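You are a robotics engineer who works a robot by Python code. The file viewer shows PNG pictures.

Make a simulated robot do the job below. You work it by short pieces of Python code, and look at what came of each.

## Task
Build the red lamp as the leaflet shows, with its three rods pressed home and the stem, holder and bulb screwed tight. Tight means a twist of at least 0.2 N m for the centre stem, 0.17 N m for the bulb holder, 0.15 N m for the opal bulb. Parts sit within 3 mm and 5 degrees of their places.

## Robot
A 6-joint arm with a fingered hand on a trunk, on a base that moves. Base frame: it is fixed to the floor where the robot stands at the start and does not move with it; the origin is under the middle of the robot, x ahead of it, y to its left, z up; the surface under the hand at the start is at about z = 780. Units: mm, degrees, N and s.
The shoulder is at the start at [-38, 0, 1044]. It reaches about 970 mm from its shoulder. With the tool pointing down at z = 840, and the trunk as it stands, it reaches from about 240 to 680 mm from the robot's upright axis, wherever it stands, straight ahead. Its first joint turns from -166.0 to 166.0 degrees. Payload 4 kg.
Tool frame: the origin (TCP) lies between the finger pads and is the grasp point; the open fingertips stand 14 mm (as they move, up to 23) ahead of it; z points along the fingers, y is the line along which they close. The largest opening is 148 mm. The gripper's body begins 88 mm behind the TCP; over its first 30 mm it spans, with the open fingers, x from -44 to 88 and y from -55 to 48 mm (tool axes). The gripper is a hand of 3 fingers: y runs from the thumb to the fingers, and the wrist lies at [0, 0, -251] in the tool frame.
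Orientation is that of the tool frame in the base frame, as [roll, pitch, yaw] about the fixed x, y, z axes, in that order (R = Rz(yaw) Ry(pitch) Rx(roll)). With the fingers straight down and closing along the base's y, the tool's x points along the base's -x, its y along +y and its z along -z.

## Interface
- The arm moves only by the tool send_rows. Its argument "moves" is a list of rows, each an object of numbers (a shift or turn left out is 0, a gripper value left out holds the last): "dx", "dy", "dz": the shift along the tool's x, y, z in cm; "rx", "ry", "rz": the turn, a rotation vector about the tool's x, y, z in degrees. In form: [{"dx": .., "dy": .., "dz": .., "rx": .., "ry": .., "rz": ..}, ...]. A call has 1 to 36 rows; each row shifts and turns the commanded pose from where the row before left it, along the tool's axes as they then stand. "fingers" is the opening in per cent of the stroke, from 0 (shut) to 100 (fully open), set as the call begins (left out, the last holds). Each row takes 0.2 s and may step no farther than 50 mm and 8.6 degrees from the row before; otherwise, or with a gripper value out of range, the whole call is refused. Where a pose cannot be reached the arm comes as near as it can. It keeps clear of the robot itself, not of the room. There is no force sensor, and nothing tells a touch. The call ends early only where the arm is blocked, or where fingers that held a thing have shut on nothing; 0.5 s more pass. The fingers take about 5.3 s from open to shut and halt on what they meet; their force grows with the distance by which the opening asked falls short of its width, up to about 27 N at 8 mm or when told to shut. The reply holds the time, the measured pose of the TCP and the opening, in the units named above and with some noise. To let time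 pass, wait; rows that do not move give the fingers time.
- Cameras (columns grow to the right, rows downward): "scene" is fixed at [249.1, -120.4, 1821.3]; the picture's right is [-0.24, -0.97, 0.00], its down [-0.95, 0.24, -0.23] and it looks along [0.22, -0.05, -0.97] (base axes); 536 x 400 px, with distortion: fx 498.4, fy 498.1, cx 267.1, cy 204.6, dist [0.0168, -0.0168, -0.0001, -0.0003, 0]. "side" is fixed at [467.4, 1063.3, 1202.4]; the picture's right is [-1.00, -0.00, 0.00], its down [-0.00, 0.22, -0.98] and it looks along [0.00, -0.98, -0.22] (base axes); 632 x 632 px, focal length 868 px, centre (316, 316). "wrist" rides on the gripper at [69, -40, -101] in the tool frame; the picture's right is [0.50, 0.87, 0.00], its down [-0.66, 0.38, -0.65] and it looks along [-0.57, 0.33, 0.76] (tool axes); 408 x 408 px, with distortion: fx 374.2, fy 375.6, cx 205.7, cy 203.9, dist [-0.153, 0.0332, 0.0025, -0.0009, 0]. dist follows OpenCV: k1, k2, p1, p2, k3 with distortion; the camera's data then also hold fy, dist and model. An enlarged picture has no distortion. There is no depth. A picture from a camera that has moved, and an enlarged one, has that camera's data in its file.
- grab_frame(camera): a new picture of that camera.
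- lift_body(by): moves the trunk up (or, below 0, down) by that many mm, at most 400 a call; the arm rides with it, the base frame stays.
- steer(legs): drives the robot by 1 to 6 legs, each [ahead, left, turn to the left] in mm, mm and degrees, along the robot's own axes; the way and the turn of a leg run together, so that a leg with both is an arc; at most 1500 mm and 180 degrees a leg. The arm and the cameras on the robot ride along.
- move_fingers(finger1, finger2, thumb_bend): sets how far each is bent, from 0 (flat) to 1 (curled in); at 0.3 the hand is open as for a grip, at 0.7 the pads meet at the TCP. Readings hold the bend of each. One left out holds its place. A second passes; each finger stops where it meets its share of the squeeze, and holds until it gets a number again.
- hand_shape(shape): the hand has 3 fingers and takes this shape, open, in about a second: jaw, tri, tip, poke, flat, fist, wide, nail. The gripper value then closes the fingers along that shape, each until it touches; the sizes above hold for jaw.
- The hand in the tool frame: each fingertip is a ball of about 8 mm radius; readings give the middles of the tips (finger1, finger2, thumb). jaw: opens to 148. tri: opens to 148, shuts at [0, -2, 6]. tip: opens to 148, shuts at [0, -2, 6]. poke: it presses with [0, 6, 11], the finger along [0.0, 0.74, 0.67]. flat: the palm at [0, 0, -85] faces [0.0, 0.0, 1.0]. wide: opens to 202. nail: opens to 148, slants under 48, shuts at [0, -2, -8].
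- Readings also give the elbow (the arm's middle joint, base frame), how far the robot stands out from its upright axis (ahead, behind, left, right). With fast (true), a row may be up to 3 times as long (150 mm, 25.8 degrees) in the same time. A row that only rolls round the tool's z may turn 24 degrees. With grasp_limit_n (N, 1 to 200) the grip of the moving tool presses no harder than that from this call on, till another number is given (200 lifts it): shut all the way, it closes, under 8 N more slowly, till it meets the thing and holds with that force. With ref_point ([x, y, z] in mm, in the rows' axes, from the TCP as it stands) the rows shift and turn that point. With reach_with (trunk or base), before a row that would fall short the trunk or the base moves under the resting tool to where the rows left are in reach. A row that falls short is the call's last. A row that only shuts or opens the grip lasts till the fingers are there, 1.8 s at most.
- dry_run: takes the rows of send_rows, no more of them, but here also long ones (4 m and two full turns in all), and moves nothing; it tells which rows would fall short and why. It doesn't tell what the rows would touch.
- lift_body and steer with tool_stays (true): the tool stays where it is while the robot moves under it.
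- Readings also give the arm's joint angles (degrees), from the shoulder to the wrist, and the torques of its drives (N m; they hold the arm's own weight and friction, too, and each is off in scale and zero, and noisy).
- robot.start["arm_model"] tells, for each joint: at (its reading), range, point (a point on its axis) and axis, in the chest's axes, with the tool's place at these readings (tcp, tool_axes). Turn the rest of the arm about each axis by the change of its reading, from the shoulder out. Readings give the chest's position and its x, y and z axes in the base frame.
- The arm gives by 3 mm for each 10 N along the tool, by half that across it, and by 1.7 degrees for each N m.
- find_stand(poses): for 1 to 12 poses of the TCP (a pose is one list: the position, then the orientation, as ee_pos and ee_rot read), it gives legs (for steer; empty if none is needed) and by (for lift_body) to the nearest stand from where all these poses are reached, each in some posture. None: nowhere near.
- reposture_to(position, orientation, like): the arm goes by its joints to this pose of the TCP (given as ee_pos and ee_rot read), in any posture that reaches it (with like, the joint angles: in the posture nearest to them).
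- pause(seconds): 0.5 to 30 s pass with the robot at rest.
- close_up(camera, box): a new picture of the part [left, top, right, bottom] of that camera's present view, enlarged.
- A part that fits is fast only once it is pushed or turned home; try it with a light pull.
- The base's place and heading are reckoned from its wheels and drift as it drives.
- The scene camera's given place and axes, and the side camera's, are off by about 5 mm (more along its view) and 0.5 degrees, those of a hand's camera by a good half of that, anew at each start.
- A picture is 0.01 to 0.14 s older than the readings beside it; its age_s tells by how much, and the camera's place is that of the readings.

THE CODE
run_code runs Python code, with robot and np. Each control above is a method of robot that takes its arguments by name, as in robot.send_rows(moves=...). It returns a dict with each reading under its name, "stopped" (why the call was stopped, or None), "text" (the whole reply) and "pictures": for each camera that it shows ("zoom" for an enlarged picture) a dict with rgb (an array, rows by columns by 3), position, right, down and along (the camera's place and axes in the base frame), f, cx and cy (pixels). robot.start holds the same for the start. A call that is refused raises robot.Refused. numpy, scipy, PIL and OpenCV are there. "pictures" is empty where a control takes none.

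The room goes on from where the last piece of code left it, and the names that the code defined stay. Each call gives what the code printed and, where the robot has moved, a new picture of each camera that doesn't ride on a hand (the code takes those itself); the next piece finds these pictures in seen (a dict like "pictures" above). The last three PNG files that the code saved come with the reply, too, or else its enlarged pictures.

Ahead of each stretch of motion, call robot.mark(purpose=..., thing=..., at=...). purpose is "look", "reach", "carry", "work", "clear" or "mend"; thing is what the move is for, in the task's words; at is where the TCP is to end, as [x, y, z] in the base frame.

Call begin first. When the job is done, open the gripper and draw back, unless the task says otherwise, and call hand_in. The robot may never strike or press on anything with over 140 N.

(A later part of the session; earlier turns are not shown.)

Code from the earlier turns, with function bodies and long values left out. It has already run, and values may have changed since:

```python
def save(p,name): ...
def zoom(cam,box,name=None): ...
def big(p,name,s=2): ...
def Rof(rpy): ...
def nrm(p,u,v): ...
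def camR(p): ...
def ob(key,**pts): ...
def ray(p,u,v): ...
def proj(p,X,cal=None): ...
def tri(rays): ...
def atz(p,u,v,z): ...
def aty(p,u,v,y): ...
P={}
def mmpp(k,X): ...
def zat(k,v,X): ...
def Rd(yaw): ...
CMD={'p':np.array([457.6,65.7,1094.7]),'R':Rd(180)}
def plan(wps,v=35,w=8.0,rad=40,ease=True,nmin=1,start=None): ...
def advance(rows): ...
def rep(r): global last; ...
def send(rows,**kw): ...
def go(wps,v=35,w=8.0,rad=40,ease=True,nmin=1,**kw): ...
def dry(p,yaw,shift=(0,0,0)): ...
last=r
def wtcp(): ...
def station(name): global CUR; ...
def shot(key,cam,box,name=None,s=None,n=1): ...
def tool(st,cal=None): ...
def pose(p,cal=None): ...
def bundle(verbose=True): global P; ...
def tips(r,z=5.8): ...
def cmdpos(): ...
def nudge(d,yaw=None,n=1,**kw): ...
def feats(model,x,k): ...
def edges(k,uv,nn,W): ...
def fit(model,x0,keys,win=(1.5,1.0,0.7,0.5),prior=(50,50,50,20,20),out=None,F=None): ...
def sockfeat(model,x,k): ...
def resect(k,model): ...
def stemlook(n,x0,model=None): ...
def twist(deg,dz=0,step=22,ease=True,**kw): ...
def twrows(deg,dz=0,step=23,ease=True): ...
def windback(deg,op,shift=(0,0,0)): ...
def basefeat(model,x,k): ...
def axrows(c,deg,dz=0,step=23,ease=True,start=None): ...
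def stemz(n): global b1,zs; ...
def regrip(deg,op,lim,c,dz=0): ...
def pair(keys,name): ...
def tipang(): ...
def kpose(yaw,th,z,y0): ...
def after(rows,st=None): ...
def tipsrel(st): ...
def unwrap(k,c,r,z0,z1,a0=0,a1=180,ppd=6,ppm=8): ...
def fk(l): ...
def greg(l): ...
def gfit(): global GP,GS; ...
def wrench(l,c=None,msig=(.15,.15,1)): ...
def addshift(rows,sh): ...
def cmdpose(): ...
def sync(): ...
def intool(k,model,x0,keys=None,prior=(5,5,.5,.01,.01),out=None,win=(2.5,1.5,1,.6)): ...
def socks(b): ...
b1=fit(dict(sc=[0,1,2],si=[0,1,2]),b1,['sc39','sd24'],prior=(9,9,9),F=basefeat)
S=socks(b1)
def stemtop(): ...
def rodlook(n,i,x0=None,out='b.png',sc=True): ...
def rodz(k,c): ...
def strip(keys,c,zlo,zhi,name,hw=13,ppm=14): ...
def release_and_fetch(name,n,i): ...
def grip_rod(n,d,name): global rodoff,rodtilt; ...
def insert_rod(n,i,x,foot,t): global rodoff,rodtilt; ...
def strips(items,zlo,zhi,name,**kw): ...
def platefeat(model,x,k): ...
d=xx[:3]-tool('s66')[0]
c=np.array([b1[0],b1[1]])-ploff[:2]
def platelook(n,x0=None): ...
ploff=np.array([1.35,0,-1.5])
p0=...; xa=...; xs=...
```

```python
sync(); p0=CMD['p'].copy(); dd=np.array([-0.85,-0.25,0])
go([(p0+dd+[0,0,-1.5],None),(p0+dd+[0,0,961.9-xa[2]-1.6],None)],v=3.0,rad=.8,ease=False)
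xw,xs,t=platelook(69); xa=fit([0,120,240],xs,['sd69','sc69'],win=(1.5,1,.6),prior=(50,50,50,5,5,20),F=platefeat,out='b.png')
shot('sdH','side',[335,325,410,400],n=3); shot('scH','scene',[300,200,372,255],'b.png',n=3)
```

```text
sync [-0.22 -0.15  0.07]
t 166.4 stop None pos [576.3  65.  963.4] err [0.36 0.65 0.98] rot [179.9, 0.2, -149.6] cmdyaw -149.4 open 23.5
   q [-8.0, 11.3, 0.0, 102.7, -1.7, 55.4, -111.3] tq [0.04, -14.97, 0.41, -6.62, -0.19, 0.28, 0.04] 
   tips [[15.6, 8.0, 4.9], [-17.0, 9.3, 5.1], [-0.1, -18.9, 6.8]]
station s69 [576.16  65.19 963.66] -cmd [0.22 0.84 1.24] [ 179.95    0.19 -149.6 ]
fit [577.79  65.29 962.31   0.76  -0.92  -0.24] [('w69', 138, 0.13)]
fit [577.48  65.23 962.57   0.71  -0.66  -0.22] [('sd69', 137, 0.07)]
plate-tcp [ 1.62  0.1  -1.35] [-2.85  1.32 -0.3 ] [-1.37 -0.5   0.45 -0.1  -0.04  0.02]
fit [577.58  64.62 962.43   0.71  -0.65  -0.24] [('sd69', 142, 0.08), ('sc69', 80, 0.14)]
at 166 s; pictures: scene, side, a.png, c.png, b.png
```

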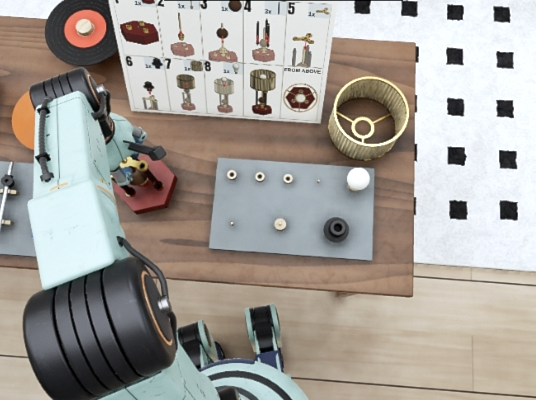

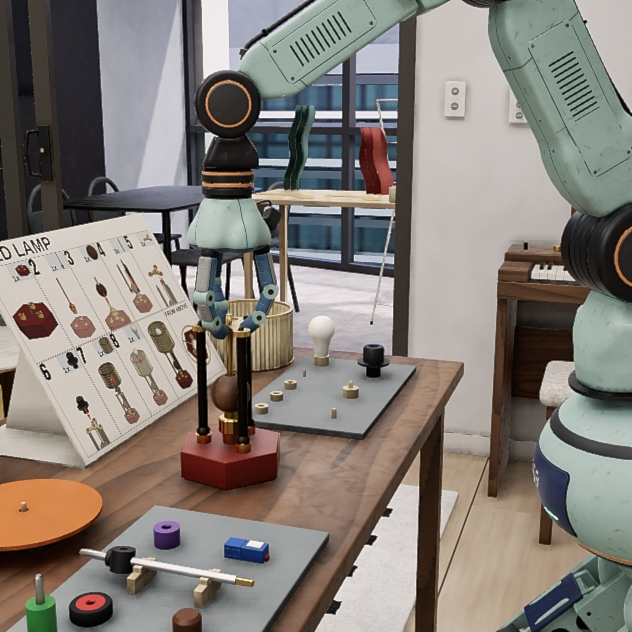

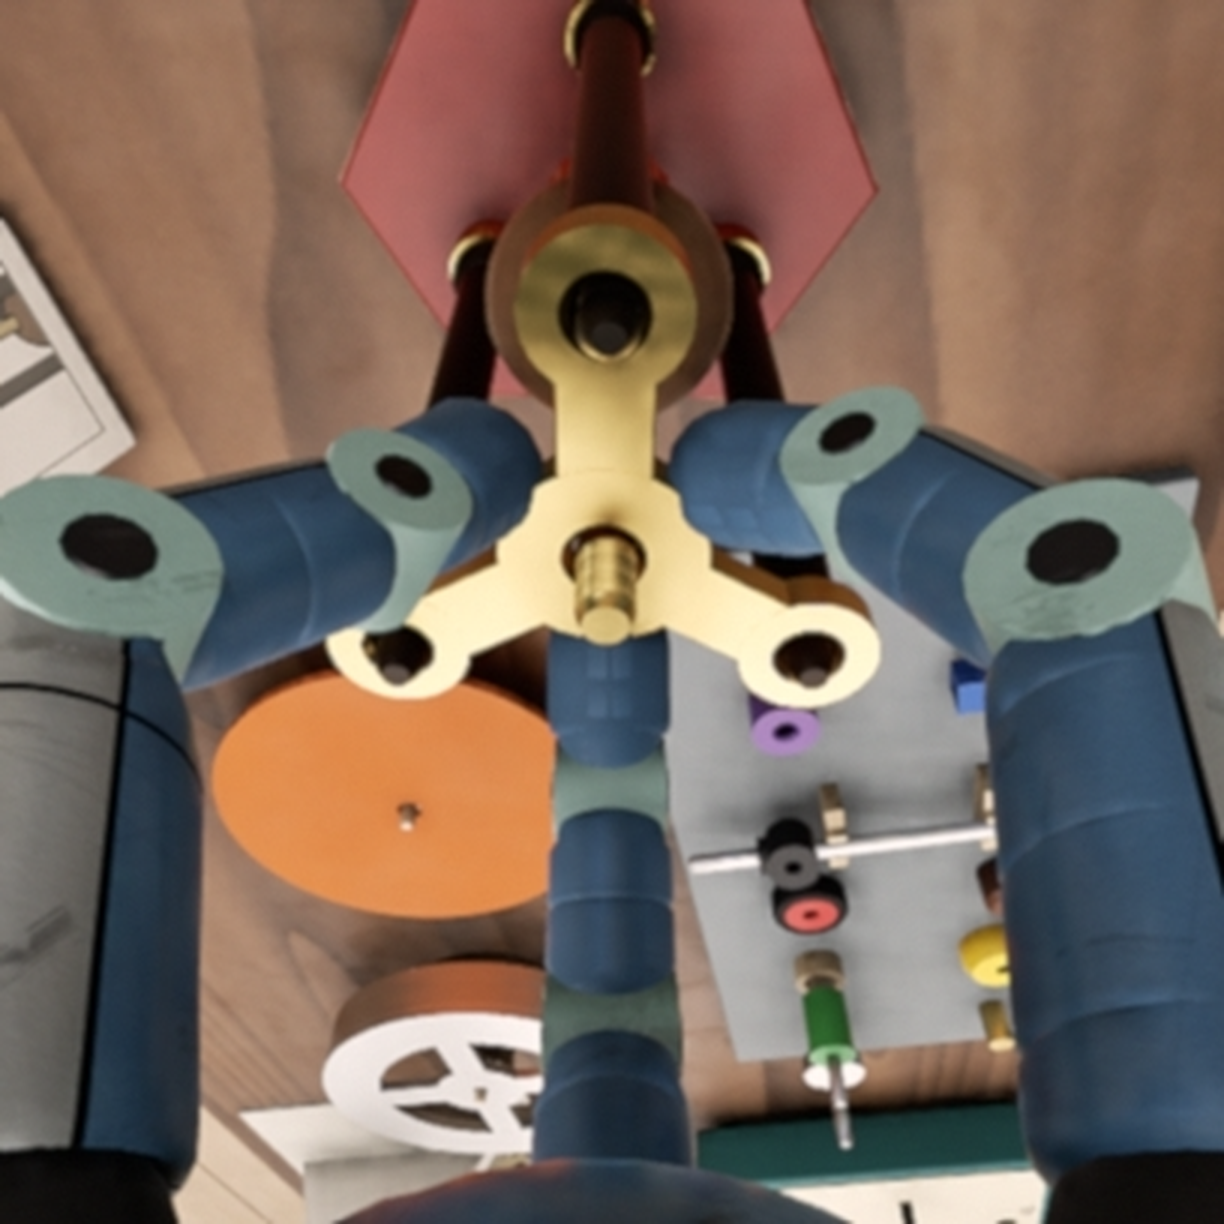

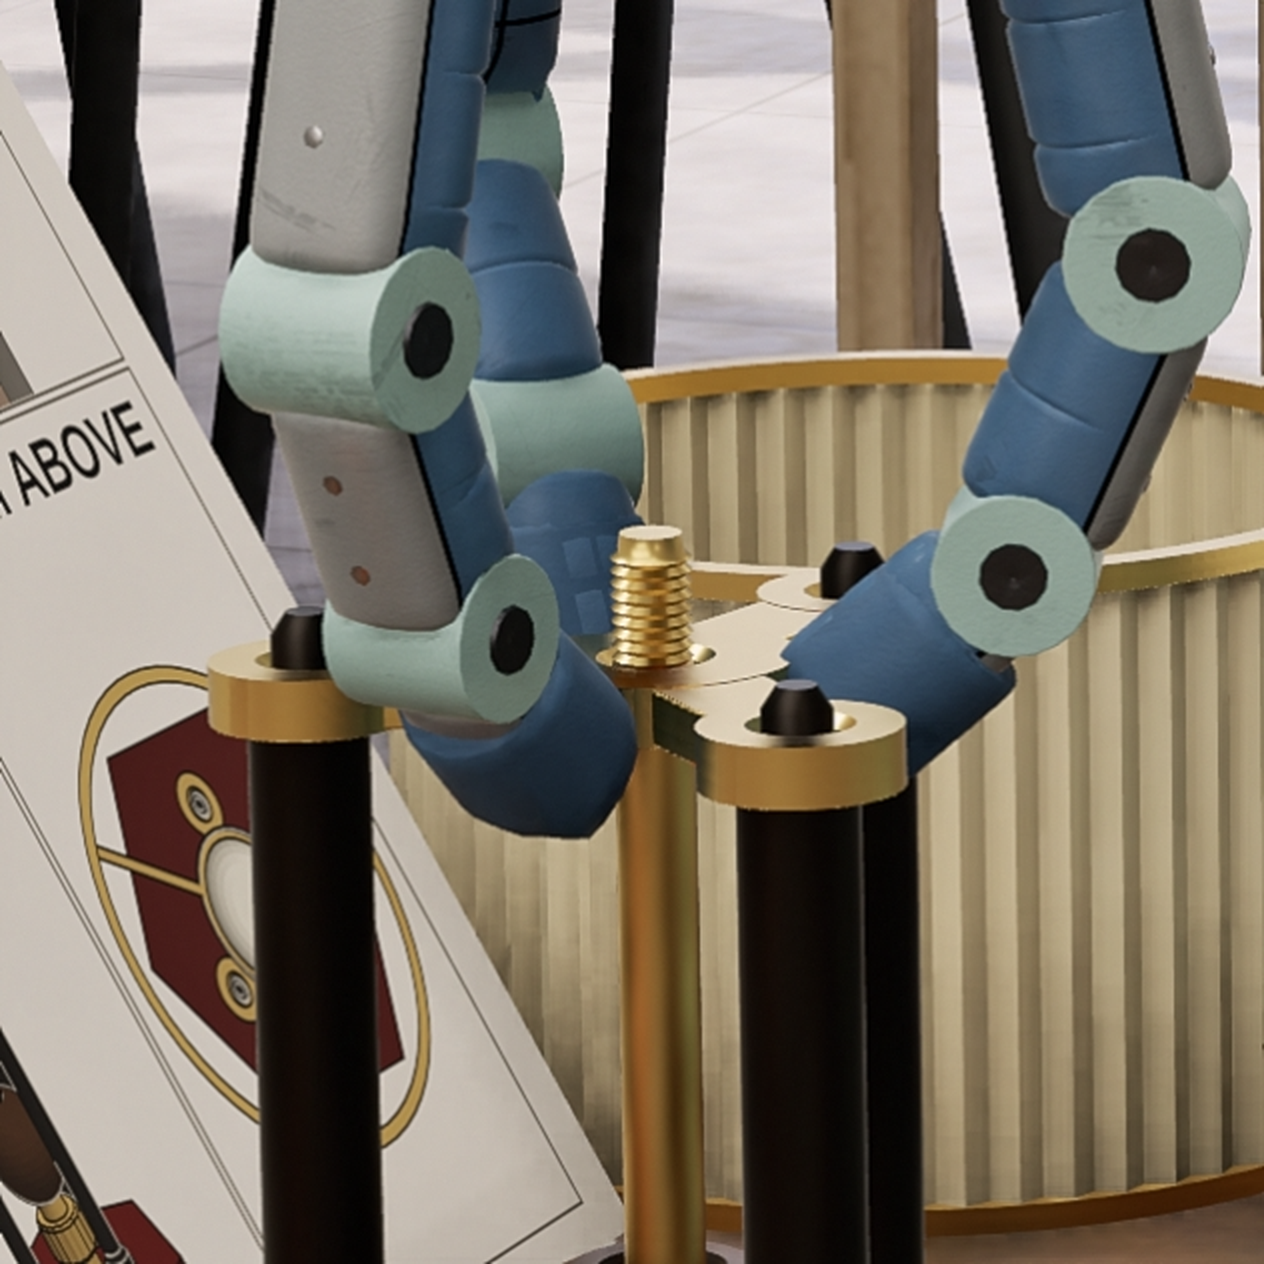

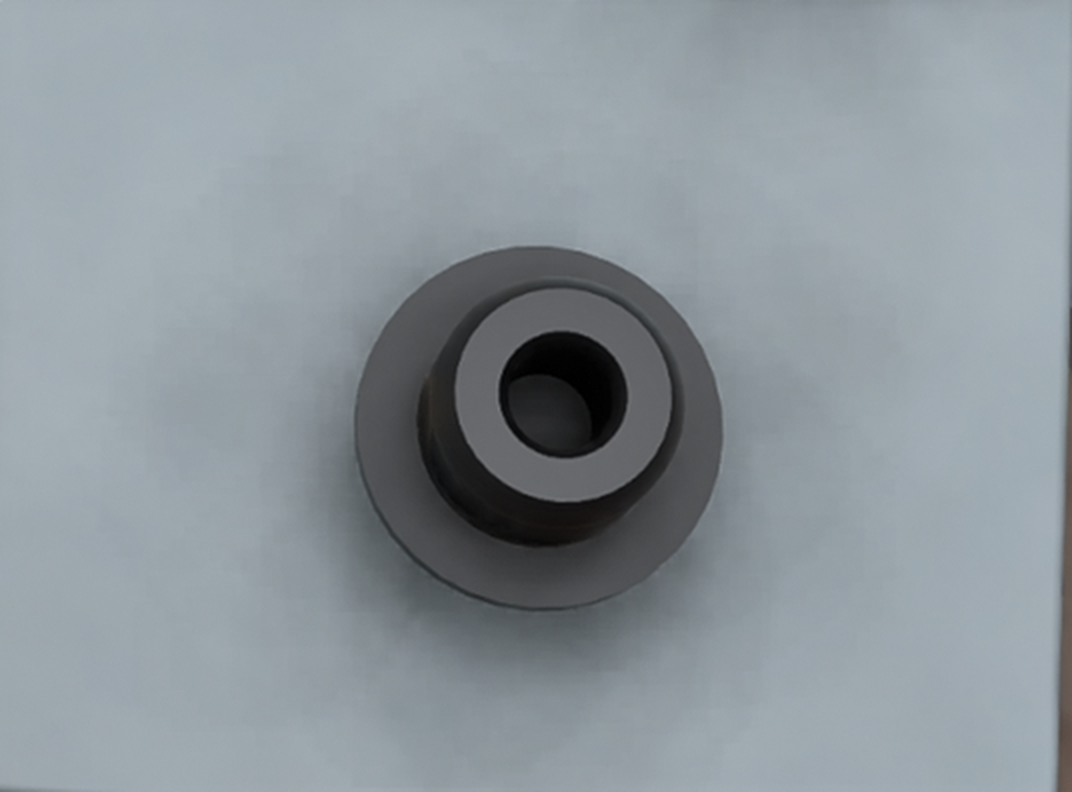

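```python
HOLD=[('circ',14.9,0,0,350,'si sc wr'),('circ',8.8,0,0,350,'si sc wr'),('cyl',17.5,-23,-6,'si'),('circ',26,-26.3,50,130,'si'),('circ',26,-26.3,230,310,'si'),('circ',26,-30,-80,80,'si sc wr'),('circ',26,-26.3,100,260,'sc'),('cyl',11.8,-49,-40,'si')]
hd=fit(HOLD,[*P['hold'],0,0],['sdH','scH'],win=(1.5,1,.6,.5),prior=(50,50,50,1,1),out='b.png')
nudge([0,0,-2.2])
print(wrench(last)[0])
robot.mark(purpose='clear',thing='spider plate',at=[float(CMD['p'][0]),float(CMD['p'][1]),1010])
nudge([0,0,1.5],n=3,fingers=34)
if last['opening']>34:
    sync()
    robot.mark(purpose='reach',thing='bulb holder',at=[float(hd[0]),float(hd[1]),832.5])
    go([([CMD['p'][0],CMD['p'][1],1018],None),([hd[0]+40,hd[1]+75,1000],185),([hd[0],hd[1],900],180),([hd[0],hd[1],860],None)],v=36,rad=28)
    station('s70'); shot('w70','wrist',[0,0,408,408],'a.png'); shot('sd70','side',[175,270,280,375],'c.png',n=3); shot('sc70','scene',[80,120,187,207],n=3); shot('sdB70','side',[175,365,280,470])
    PLATE=fit([0,120,240],xa,['sd70','sc70'],win=(1.5,1,.6),prior=(50,50,50,5,5,20),F=platefeat)
    xx=fit(HOLD,hd,['w70'],win=(2.5,1.5,1,.6),prior=(50,50,50,.1,.1),out='d.png'); d=xx[:3]-tool('s70')[0]; print('holder top - tcp',d)
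```

```text
fit [ 384.38 -297.75  840.49   -0.12    0.33] [('sdH', 142, 0.05), ('scH', 106, 0.06)]
t 166.9 stop None pos [575.   64.3 962.8] err [-0.94 -0.05  2.58] rot [179.9, 0.3, -149.6] cmdyaw -149.4 open 23.6
   q [-7.9, 11.4, 0.0, 102.8, -1.6, 55.2, -111.4] tq [1.41, -12.73, 0.19, -5.02, -0.51, 0.17, -0.07] 
   tips [[15.6, 8.0, 4.9], [-17.0, 9.3, 5.1], [0.4, -19.4, 5.4]]
[-0.84 -2.6  -4.65  0.08 -0.07  0.1 ]
t 168.7 stop None pos [575.5  63.1 963.2] err [-0.44 -1.25  1.48] rot [179.9, 0.2, -149.6] cmdyaw -149.4 open 52.0
   q [-7.8, 11.3, 0.0, 102.9, -1.6, 55.3, -111.5] tq [0.02, -14.37, 0.24, -7.06, -0.04, -0.01, 0.02] 
   tips [[29.3, 16.6, 5.5], [-28.7, 16.4, 6.5], [0.0, -32.3, 5.7]]
sync [0.21 0.28 0.24]
t 172.6 stop None pos [ 382.8 -297.6  856.9] err [-1.58  0.15 -3.1 ] rot [179.8, -0.1, -179.7] cmdyaw 180.0 open 52.0
   q [48.4, 16.6, 0.0, 121.8, 13.4, 35.6, -149.0] tq [1.7, -14.0, -0.31, -4.75, 0.01, -0.05, 0.09] 
   tips [[29.3, 16.6, 5.5], [-30.0, 16.7, 6.4], [0.0, -32.3, 5.7]]
station s70 [ 383.26 -297.72  858.08] -cmd [-1.12  0.03 -1.92] [ 179.78   -0.14 -179.67]
fit [577.3   64.76 961.96   0.06   0.11  -0.32] [('sd70', 169, 0.07), ('sc70', 157, 0.1)]
fit [ 385.62 -296.98  838.8    -0.12    0.32] [('w70', 86, 0.09)]
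holder top - tcp [  2.36   0.74 -19.27]
at 173 s; pictures: scene, side, a.png, c.png, d.png
```

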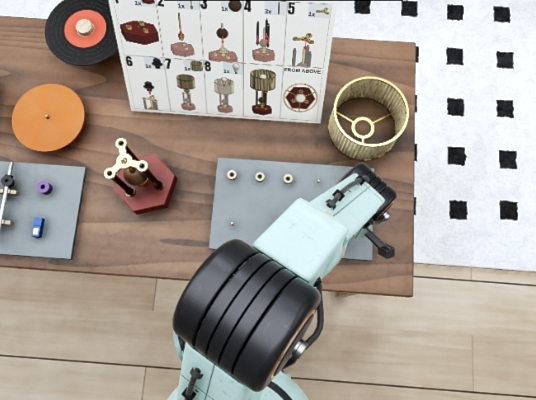

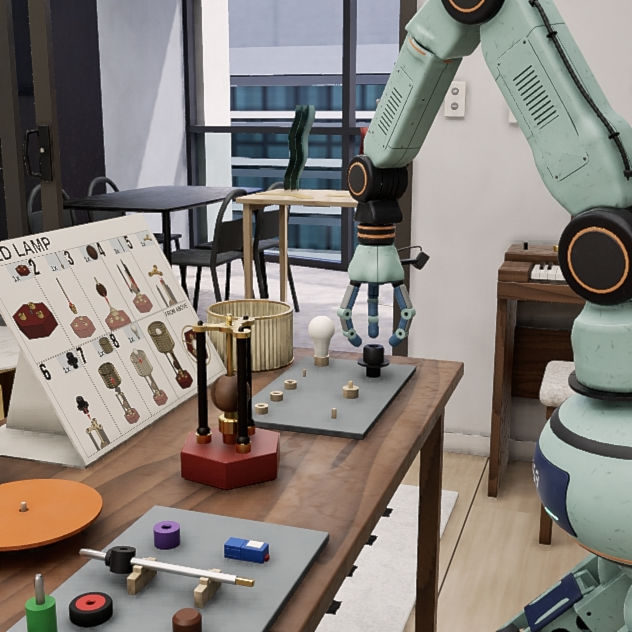

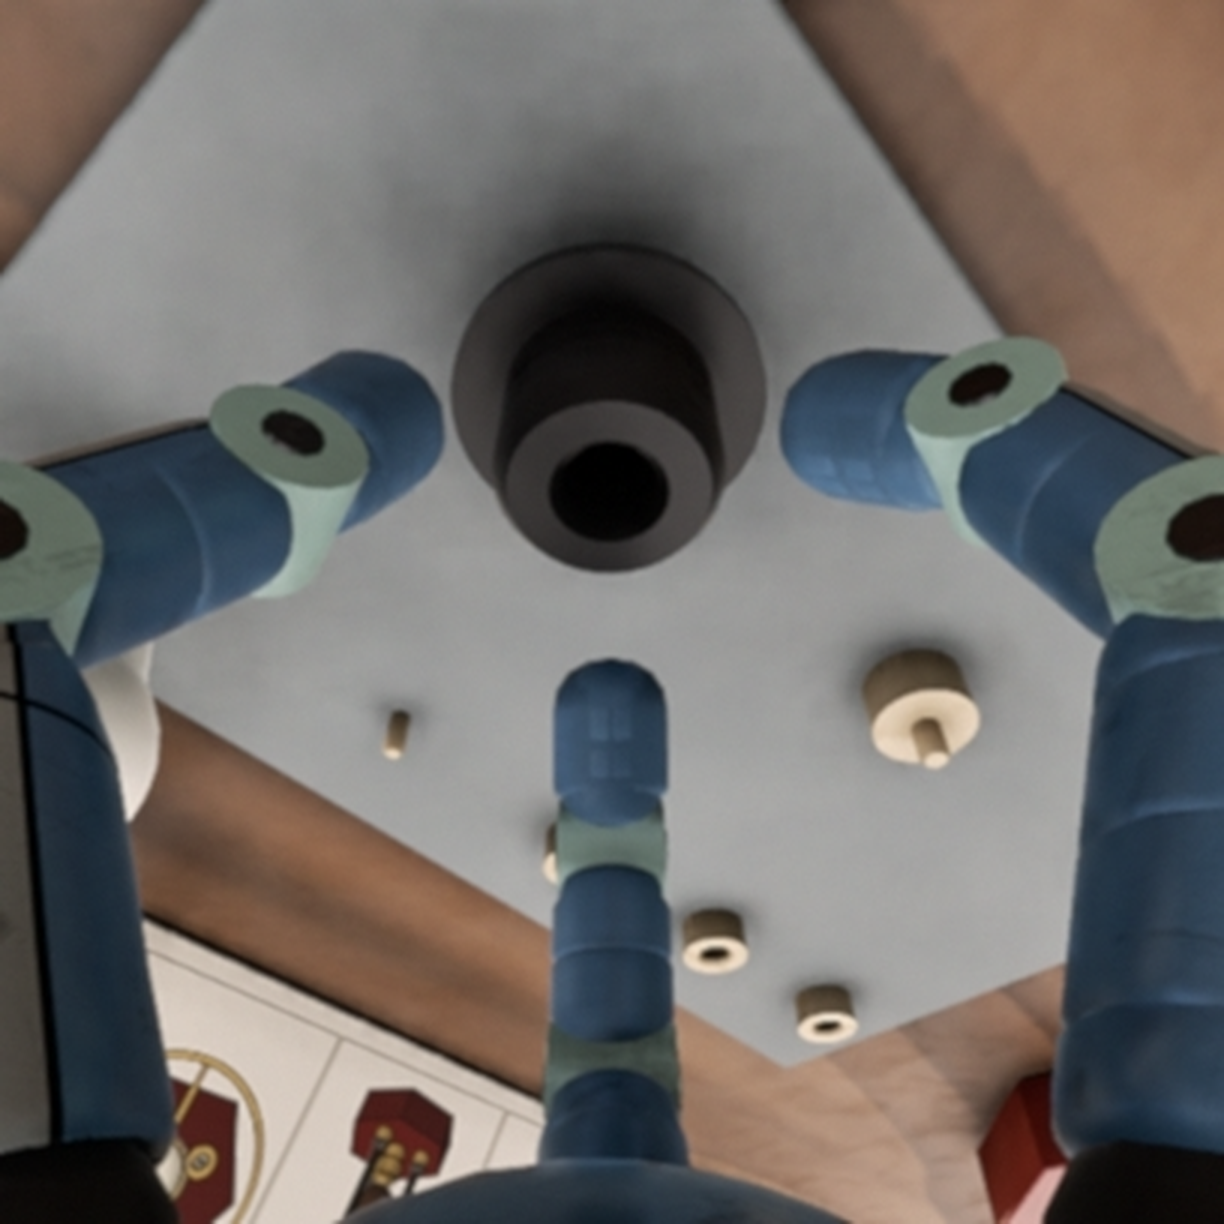

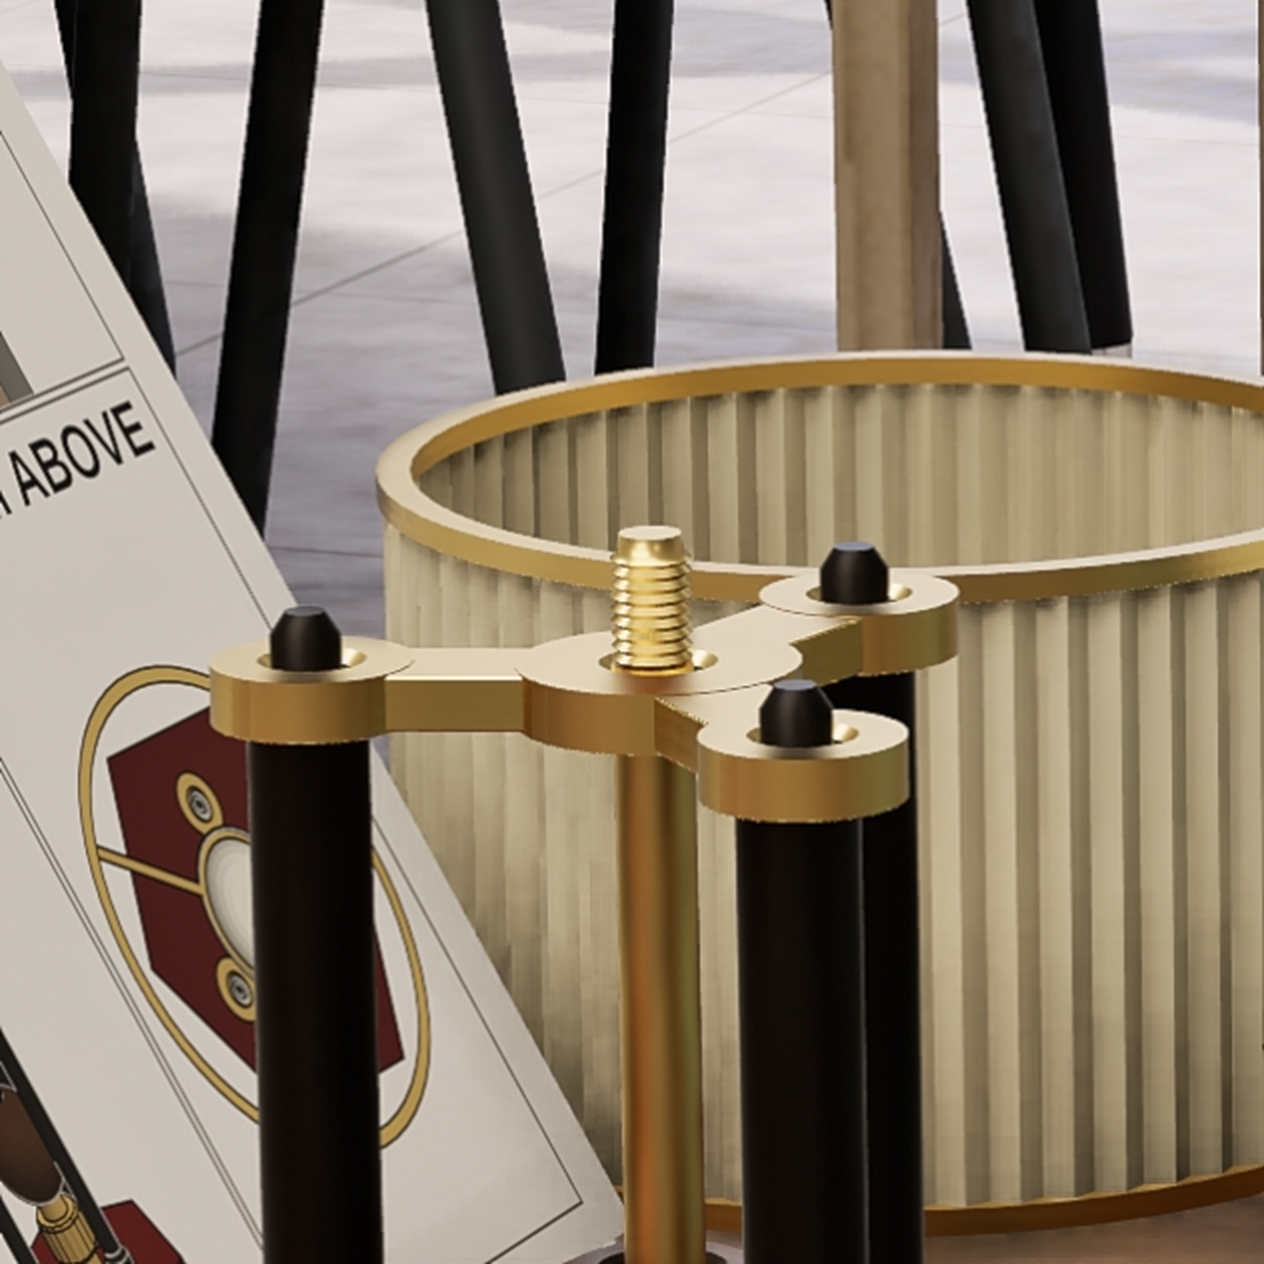

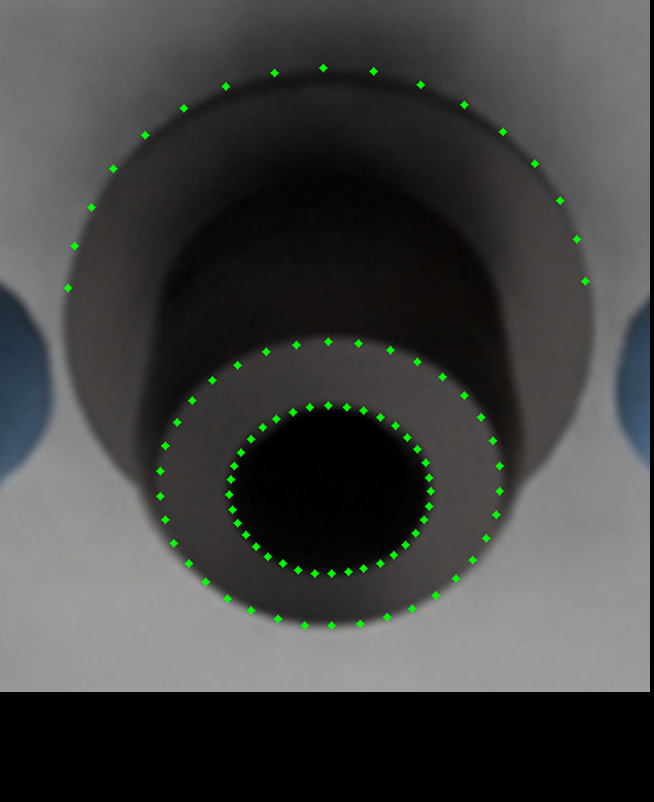

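```python
sync()
go([([hd[0]+.5,hd[1],846],None),([hd[0]+.5,hd[1],833.6],None)],v=9,rad=5)
station('s71'); shot('w71','wrist',[0,0,408,408],'a.png'); shot('sd71','side',[325,305,420,400],'c.png')
d=intool('w71',HOLD,hd,out='b.png',prior=(5,5,.1,.01,.01))
if np.hypot(*d[:2])<2.5 and abs(d[2]-8.2)<2.5:
    rows=plan([(CMD['p']+0.8*(d-[0,0,8.2]),None)],ease=False)
    send(rows+[{'dx':0}]*4,fingers=0,grasp_limit_n=10)
    station('s72'); shot('w72','wrist',[0,0,408,408],'a.png'); shot('sd72','side',[325,305,420,400],'c.png')
    xx=fit(HOLD,hd,['w72','sd72'],win=(2,1.5,1,.6),prior=(50,50,50,5,5),out='b.png'); d=xx[:3]-tool('s72')[0]; print('holder top - tcp',d,tipang(),wrench(last)[0])
```

```text
sync [-0.21 -0.58 -0.4 ]
t 174.1 stop None pos [ 384.7 -297.2  832.2] err [-0.18  0.55 -1.4 ] rot [179.9, -0.2, -179.6] cmdyaw 180.0 open 52.0
   q [47.7, 19.9, 0.0, 122.1, 14.6, 32.0, -149.7] tq [1.72, -14.35, 0.26, -5.2, -0.02, -0.06, 0.03] 
   tips [[29.3, 16.6, 5.5], [-30.0, 16.7, 6.4], [0.0, -32.3, 5.7]]
station s71 [ 384.89 -298.08  832.12] -cmd [ 0.01 -0.33 -1.48] [ 179.86   -0.22 -179.59]
fit [ 383.61 -298.37  840.47   -0.12    0.33] [('w71', 72, 0.09)]
tcp [ 385.66 -297.46  832.14] cmd [ 384.88 -297.75  833.6 ] part-tcp [-1.28 -0.29  8.35]
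t 175.6 stop None pos [ 383.3 -298.7  832.4] err [-0.56 -0.71 -1.32] rot [179.9, -0.1, -179.7] cmdyaw 180.0 open 31.6
   q [47.7, 19.8, 0.0, 122.3, 14.6, 31.9, -149.9] tq [2.93, -14.01, -0.29, -4.84, -0.03, -0.17, -0.03] 
   tips [[20.9, 11.4, 6.5], [-18.9, 11.2, 5.9], [0.0, -22.9, 6.6]]
station s72 [ 383.94 -298.27  832.46] -cmd [ 0.08 -0.29 -1.26] [ 179.86   -0.05 -179.63]
fit [ 383.47 -298.6   840.28   -0.37    0.16] [('w72', 80, 0.2), ('sd72', 119, 0.08)]
holder top - tcp [-0.47 -0.32  7.82] [-1.39 -0.65  0.  ] [-0.85 -0.64 -0.89  0.05 -0.18  0.03]
at 176 s; pictures: scene, side, a.png, c.png, b.png
```

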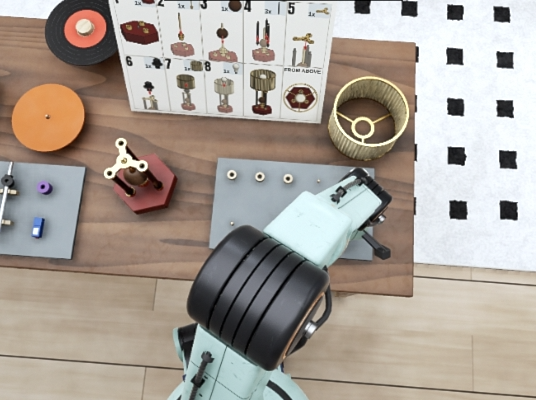

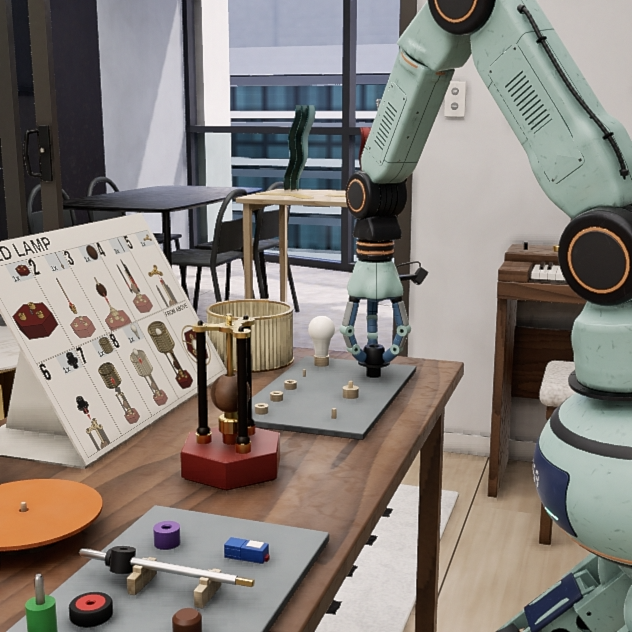

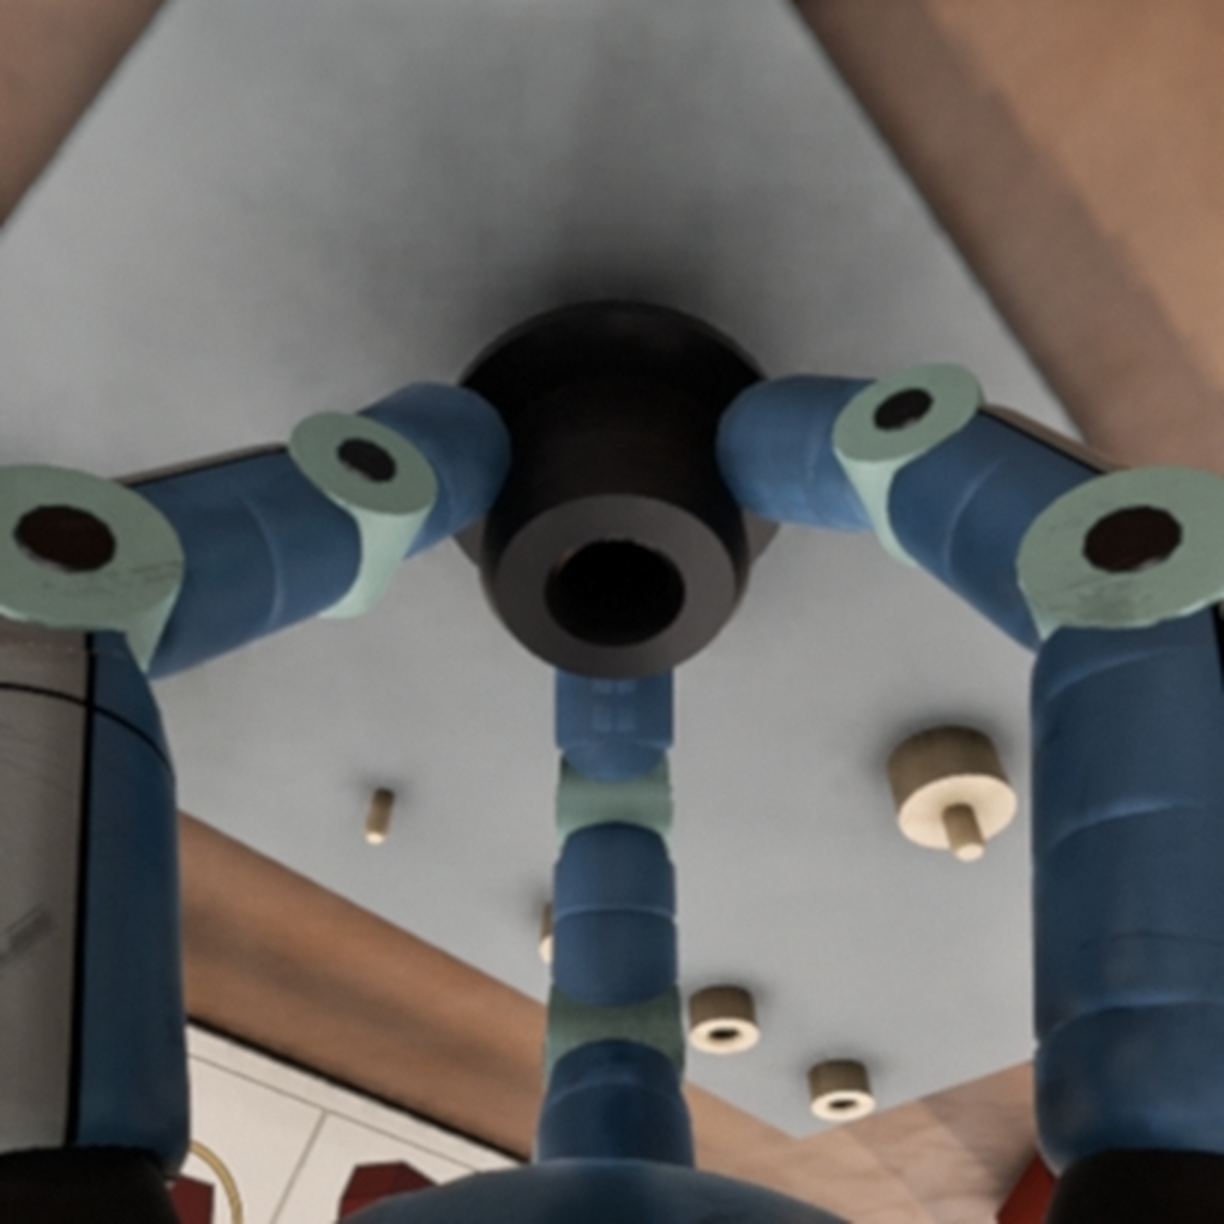

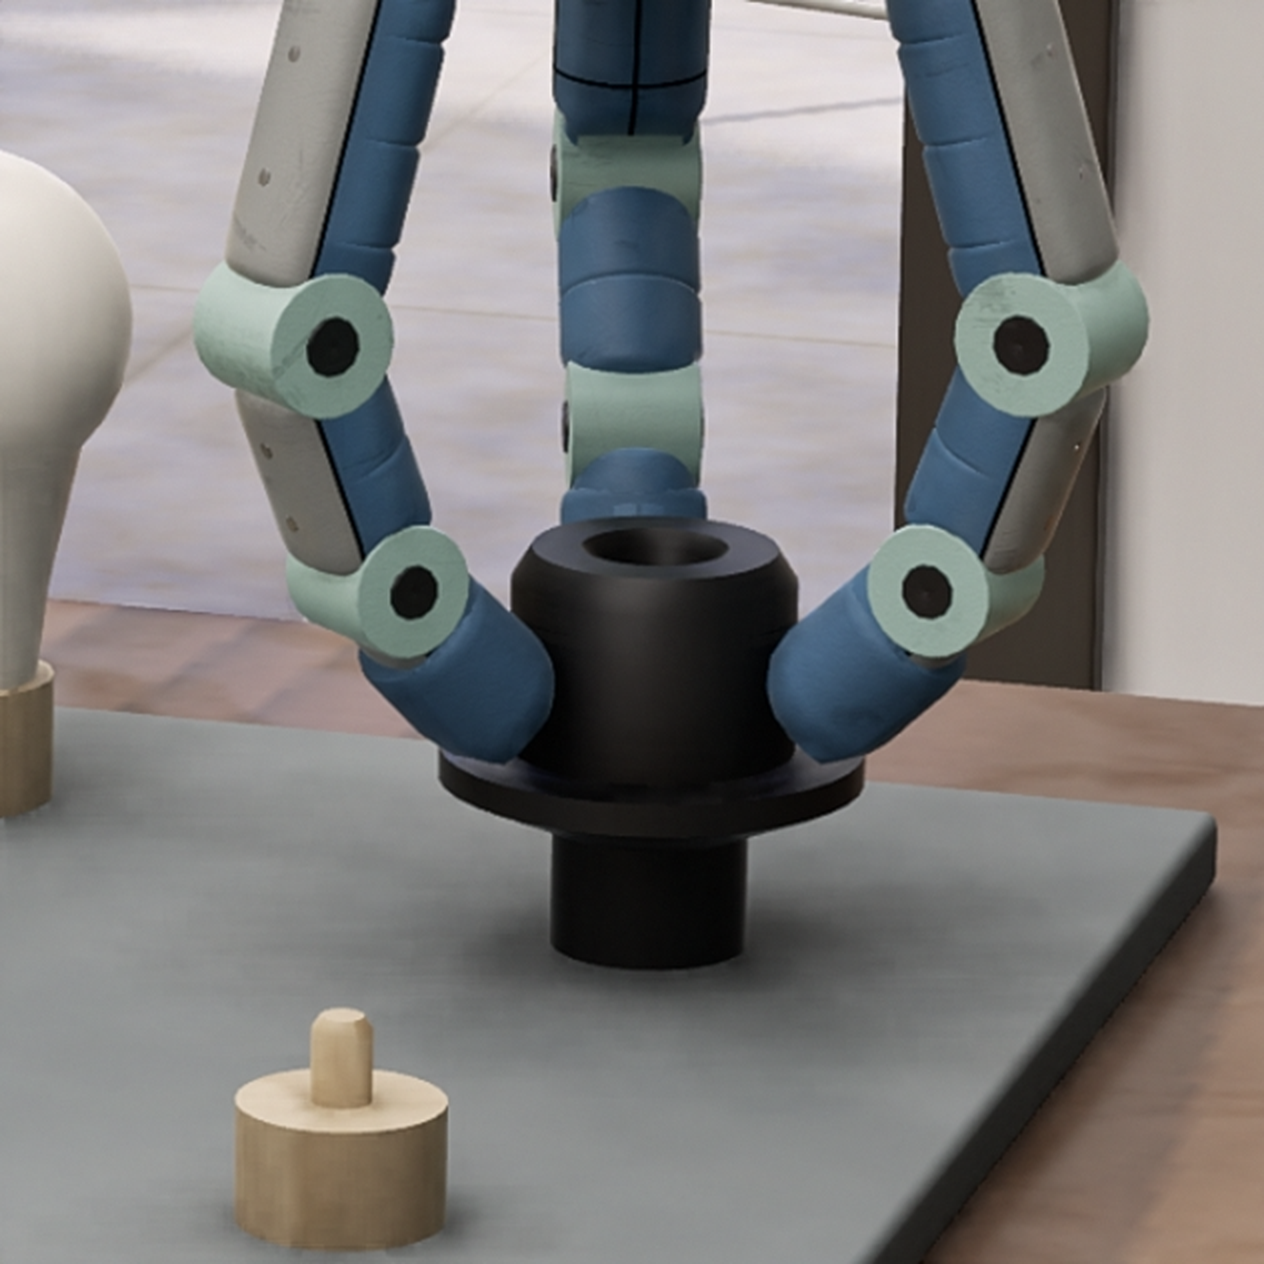

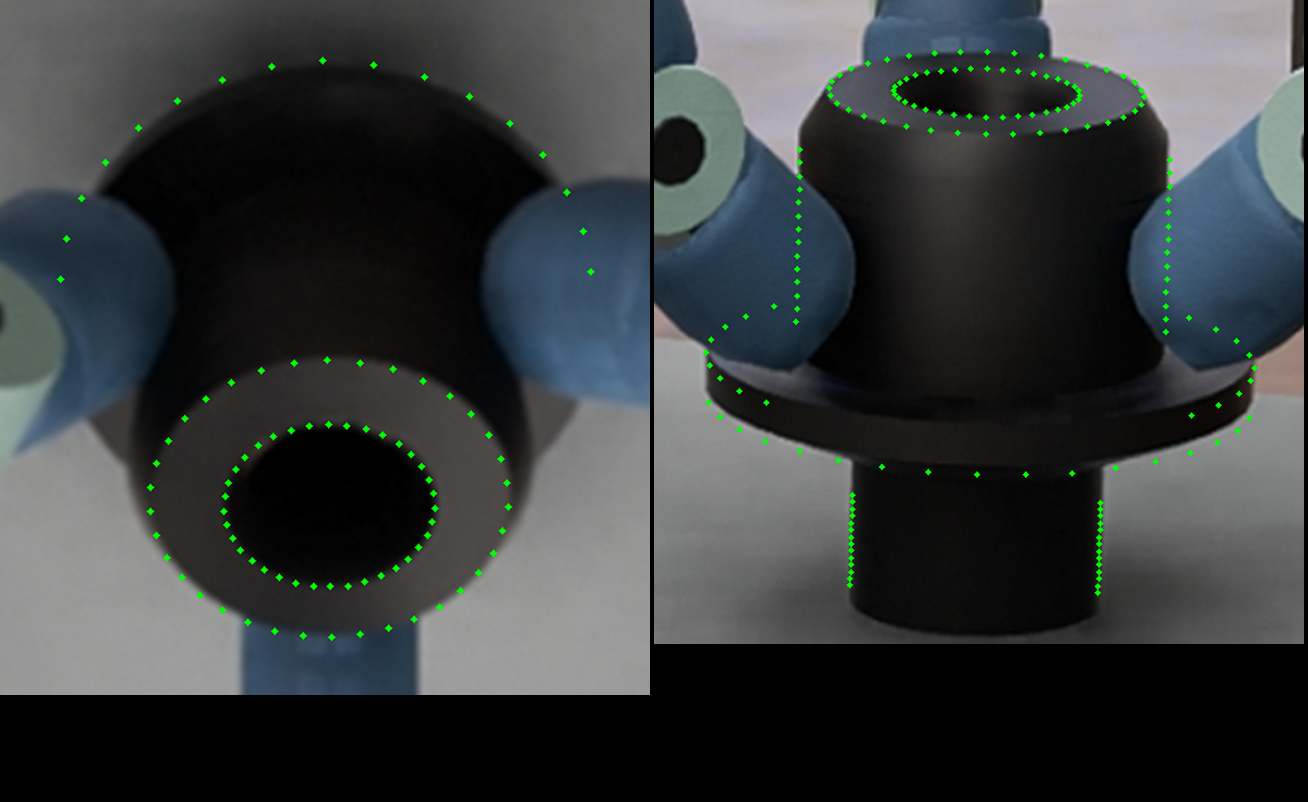

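```python
def holdmodel(q):
    rt,rh,rc,rf,ht,hb,ro,hf=q
    return [('circ',rt,0,0,350,'si sc wr'),('circ',rh,0,0,350,'si sc wr'),('cyl',rc,-23,-6,'si'),('circ',rf,ht,-130,130,'si'),('circ',rf,hb,-80,80,'si sc wr'),('circ',rf,ht,100,260,'sc'),('cyl',ro,-49,-40,'si'),('circ',ro,hf,-60,60,'si')]
q0=[14.9,8.8,17.5,26,-25.4,-29.3,11.8,-50.5]
r=fit(None,[*hd[:3],0,0,*q0],['sdH','scH'],win=(1,.6,.5,.4),prior=(50,50,50,.01,.01,*[5]*8),F=lambda m,x,k:feats(holdmodel(x[5:]),x[:5],k)); HQ=r[5:]; HOLD=holdmodel(HQ)
sync()
robot.mark(purpose='carry',thing='bulb holder',at=[float(b1[0]),float(b1[1]),1010])
c=np.array(b1[:2])+[0,0.3]
go([(CMD['p']+[0,0,22],None),(CMD['p']+[0,0,70],None),([c[0]-55,c[1]-100,1050],240),([c[0],c[1],1044],262),([c[0],c[1],1023],None)],v=30,rad=24)
def holdlook(n,x0=None,wr=True,out='b.png'):
    k=str(n); station('s'+k); shot('w'+k,'wrist',[0,0,408,408],'a.png'); shot('sd'+k,'side',[175,250,280,355],'c.png'); shot('sc'+k,'scene',[70,115,177,202])
    t=tool('s'+k)[0]; x0=x0 if x0 is not None else [*(t+[0,0,8]),0,0]
    x=fit(HOLD,x0,['sd'+k,'w'+k],win=(2.5,1.5,1,.6),prior=(50,50,50,5,5),out=out)
    a=np.r_[np.tan(np.radians(x[3:])),1]; foot=x[:3]+HQ[-1]*a
    print('top-tcp',x[:3]-t,'foot-stemtop',foot-stemtop(),tipang(),wrench(last)[0]); return x,foot,t
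x,foot,t=holdlook(73)
```

```text
fit [ 384.38 -297.75  840.48   -0.      0.     15.      8.92   17.44   25.96  -25.03  -29.05   11.9   -50.06] [('sdH', 183, 0.03), ('scH', 106, 0.05)]
sync [0.14 0.49 0.21]
t 180.3 stop None pos [ 576.9   66.4 1022.1] err [-0.85  0.87 -0.9 ] rot [-180.0, 0.1, -98.3] cmdyaw -98.0 open 32.2
   q [-8.4, 8.1, 0.0, 96.9, -1.7, 64.8, -162.4] tq [-0.16, -14.2, -0.24, -8.2, 0.02, -0.14, 0.01] 
   tips [[21.0, 11.0, 5.3], [-17.7, 11.9, 5.7], [-0.8, -22.0, 5.2]]
station s73 [ 576.64   66.51 1022.83] -cmd [-1.12  0.98 -0.16] [179.93   0.04 -98.27]
fit [ 577.04   65.32 1031.54   -0.08   -0.3 ] [('sd73', 151, 0.08), ('w73', 72, 0.26)]
top-tcp [ 0.4  -1.19  8.7 ] foot-stemtop [-0.65  0.35  6.38] [-2.35 -3.91 -2.08] [ 0.71  0.51  0.45 -0.04  0.11  0.04]
at 180 s; pictures: scene, side, a.png, c.png, b.png
```

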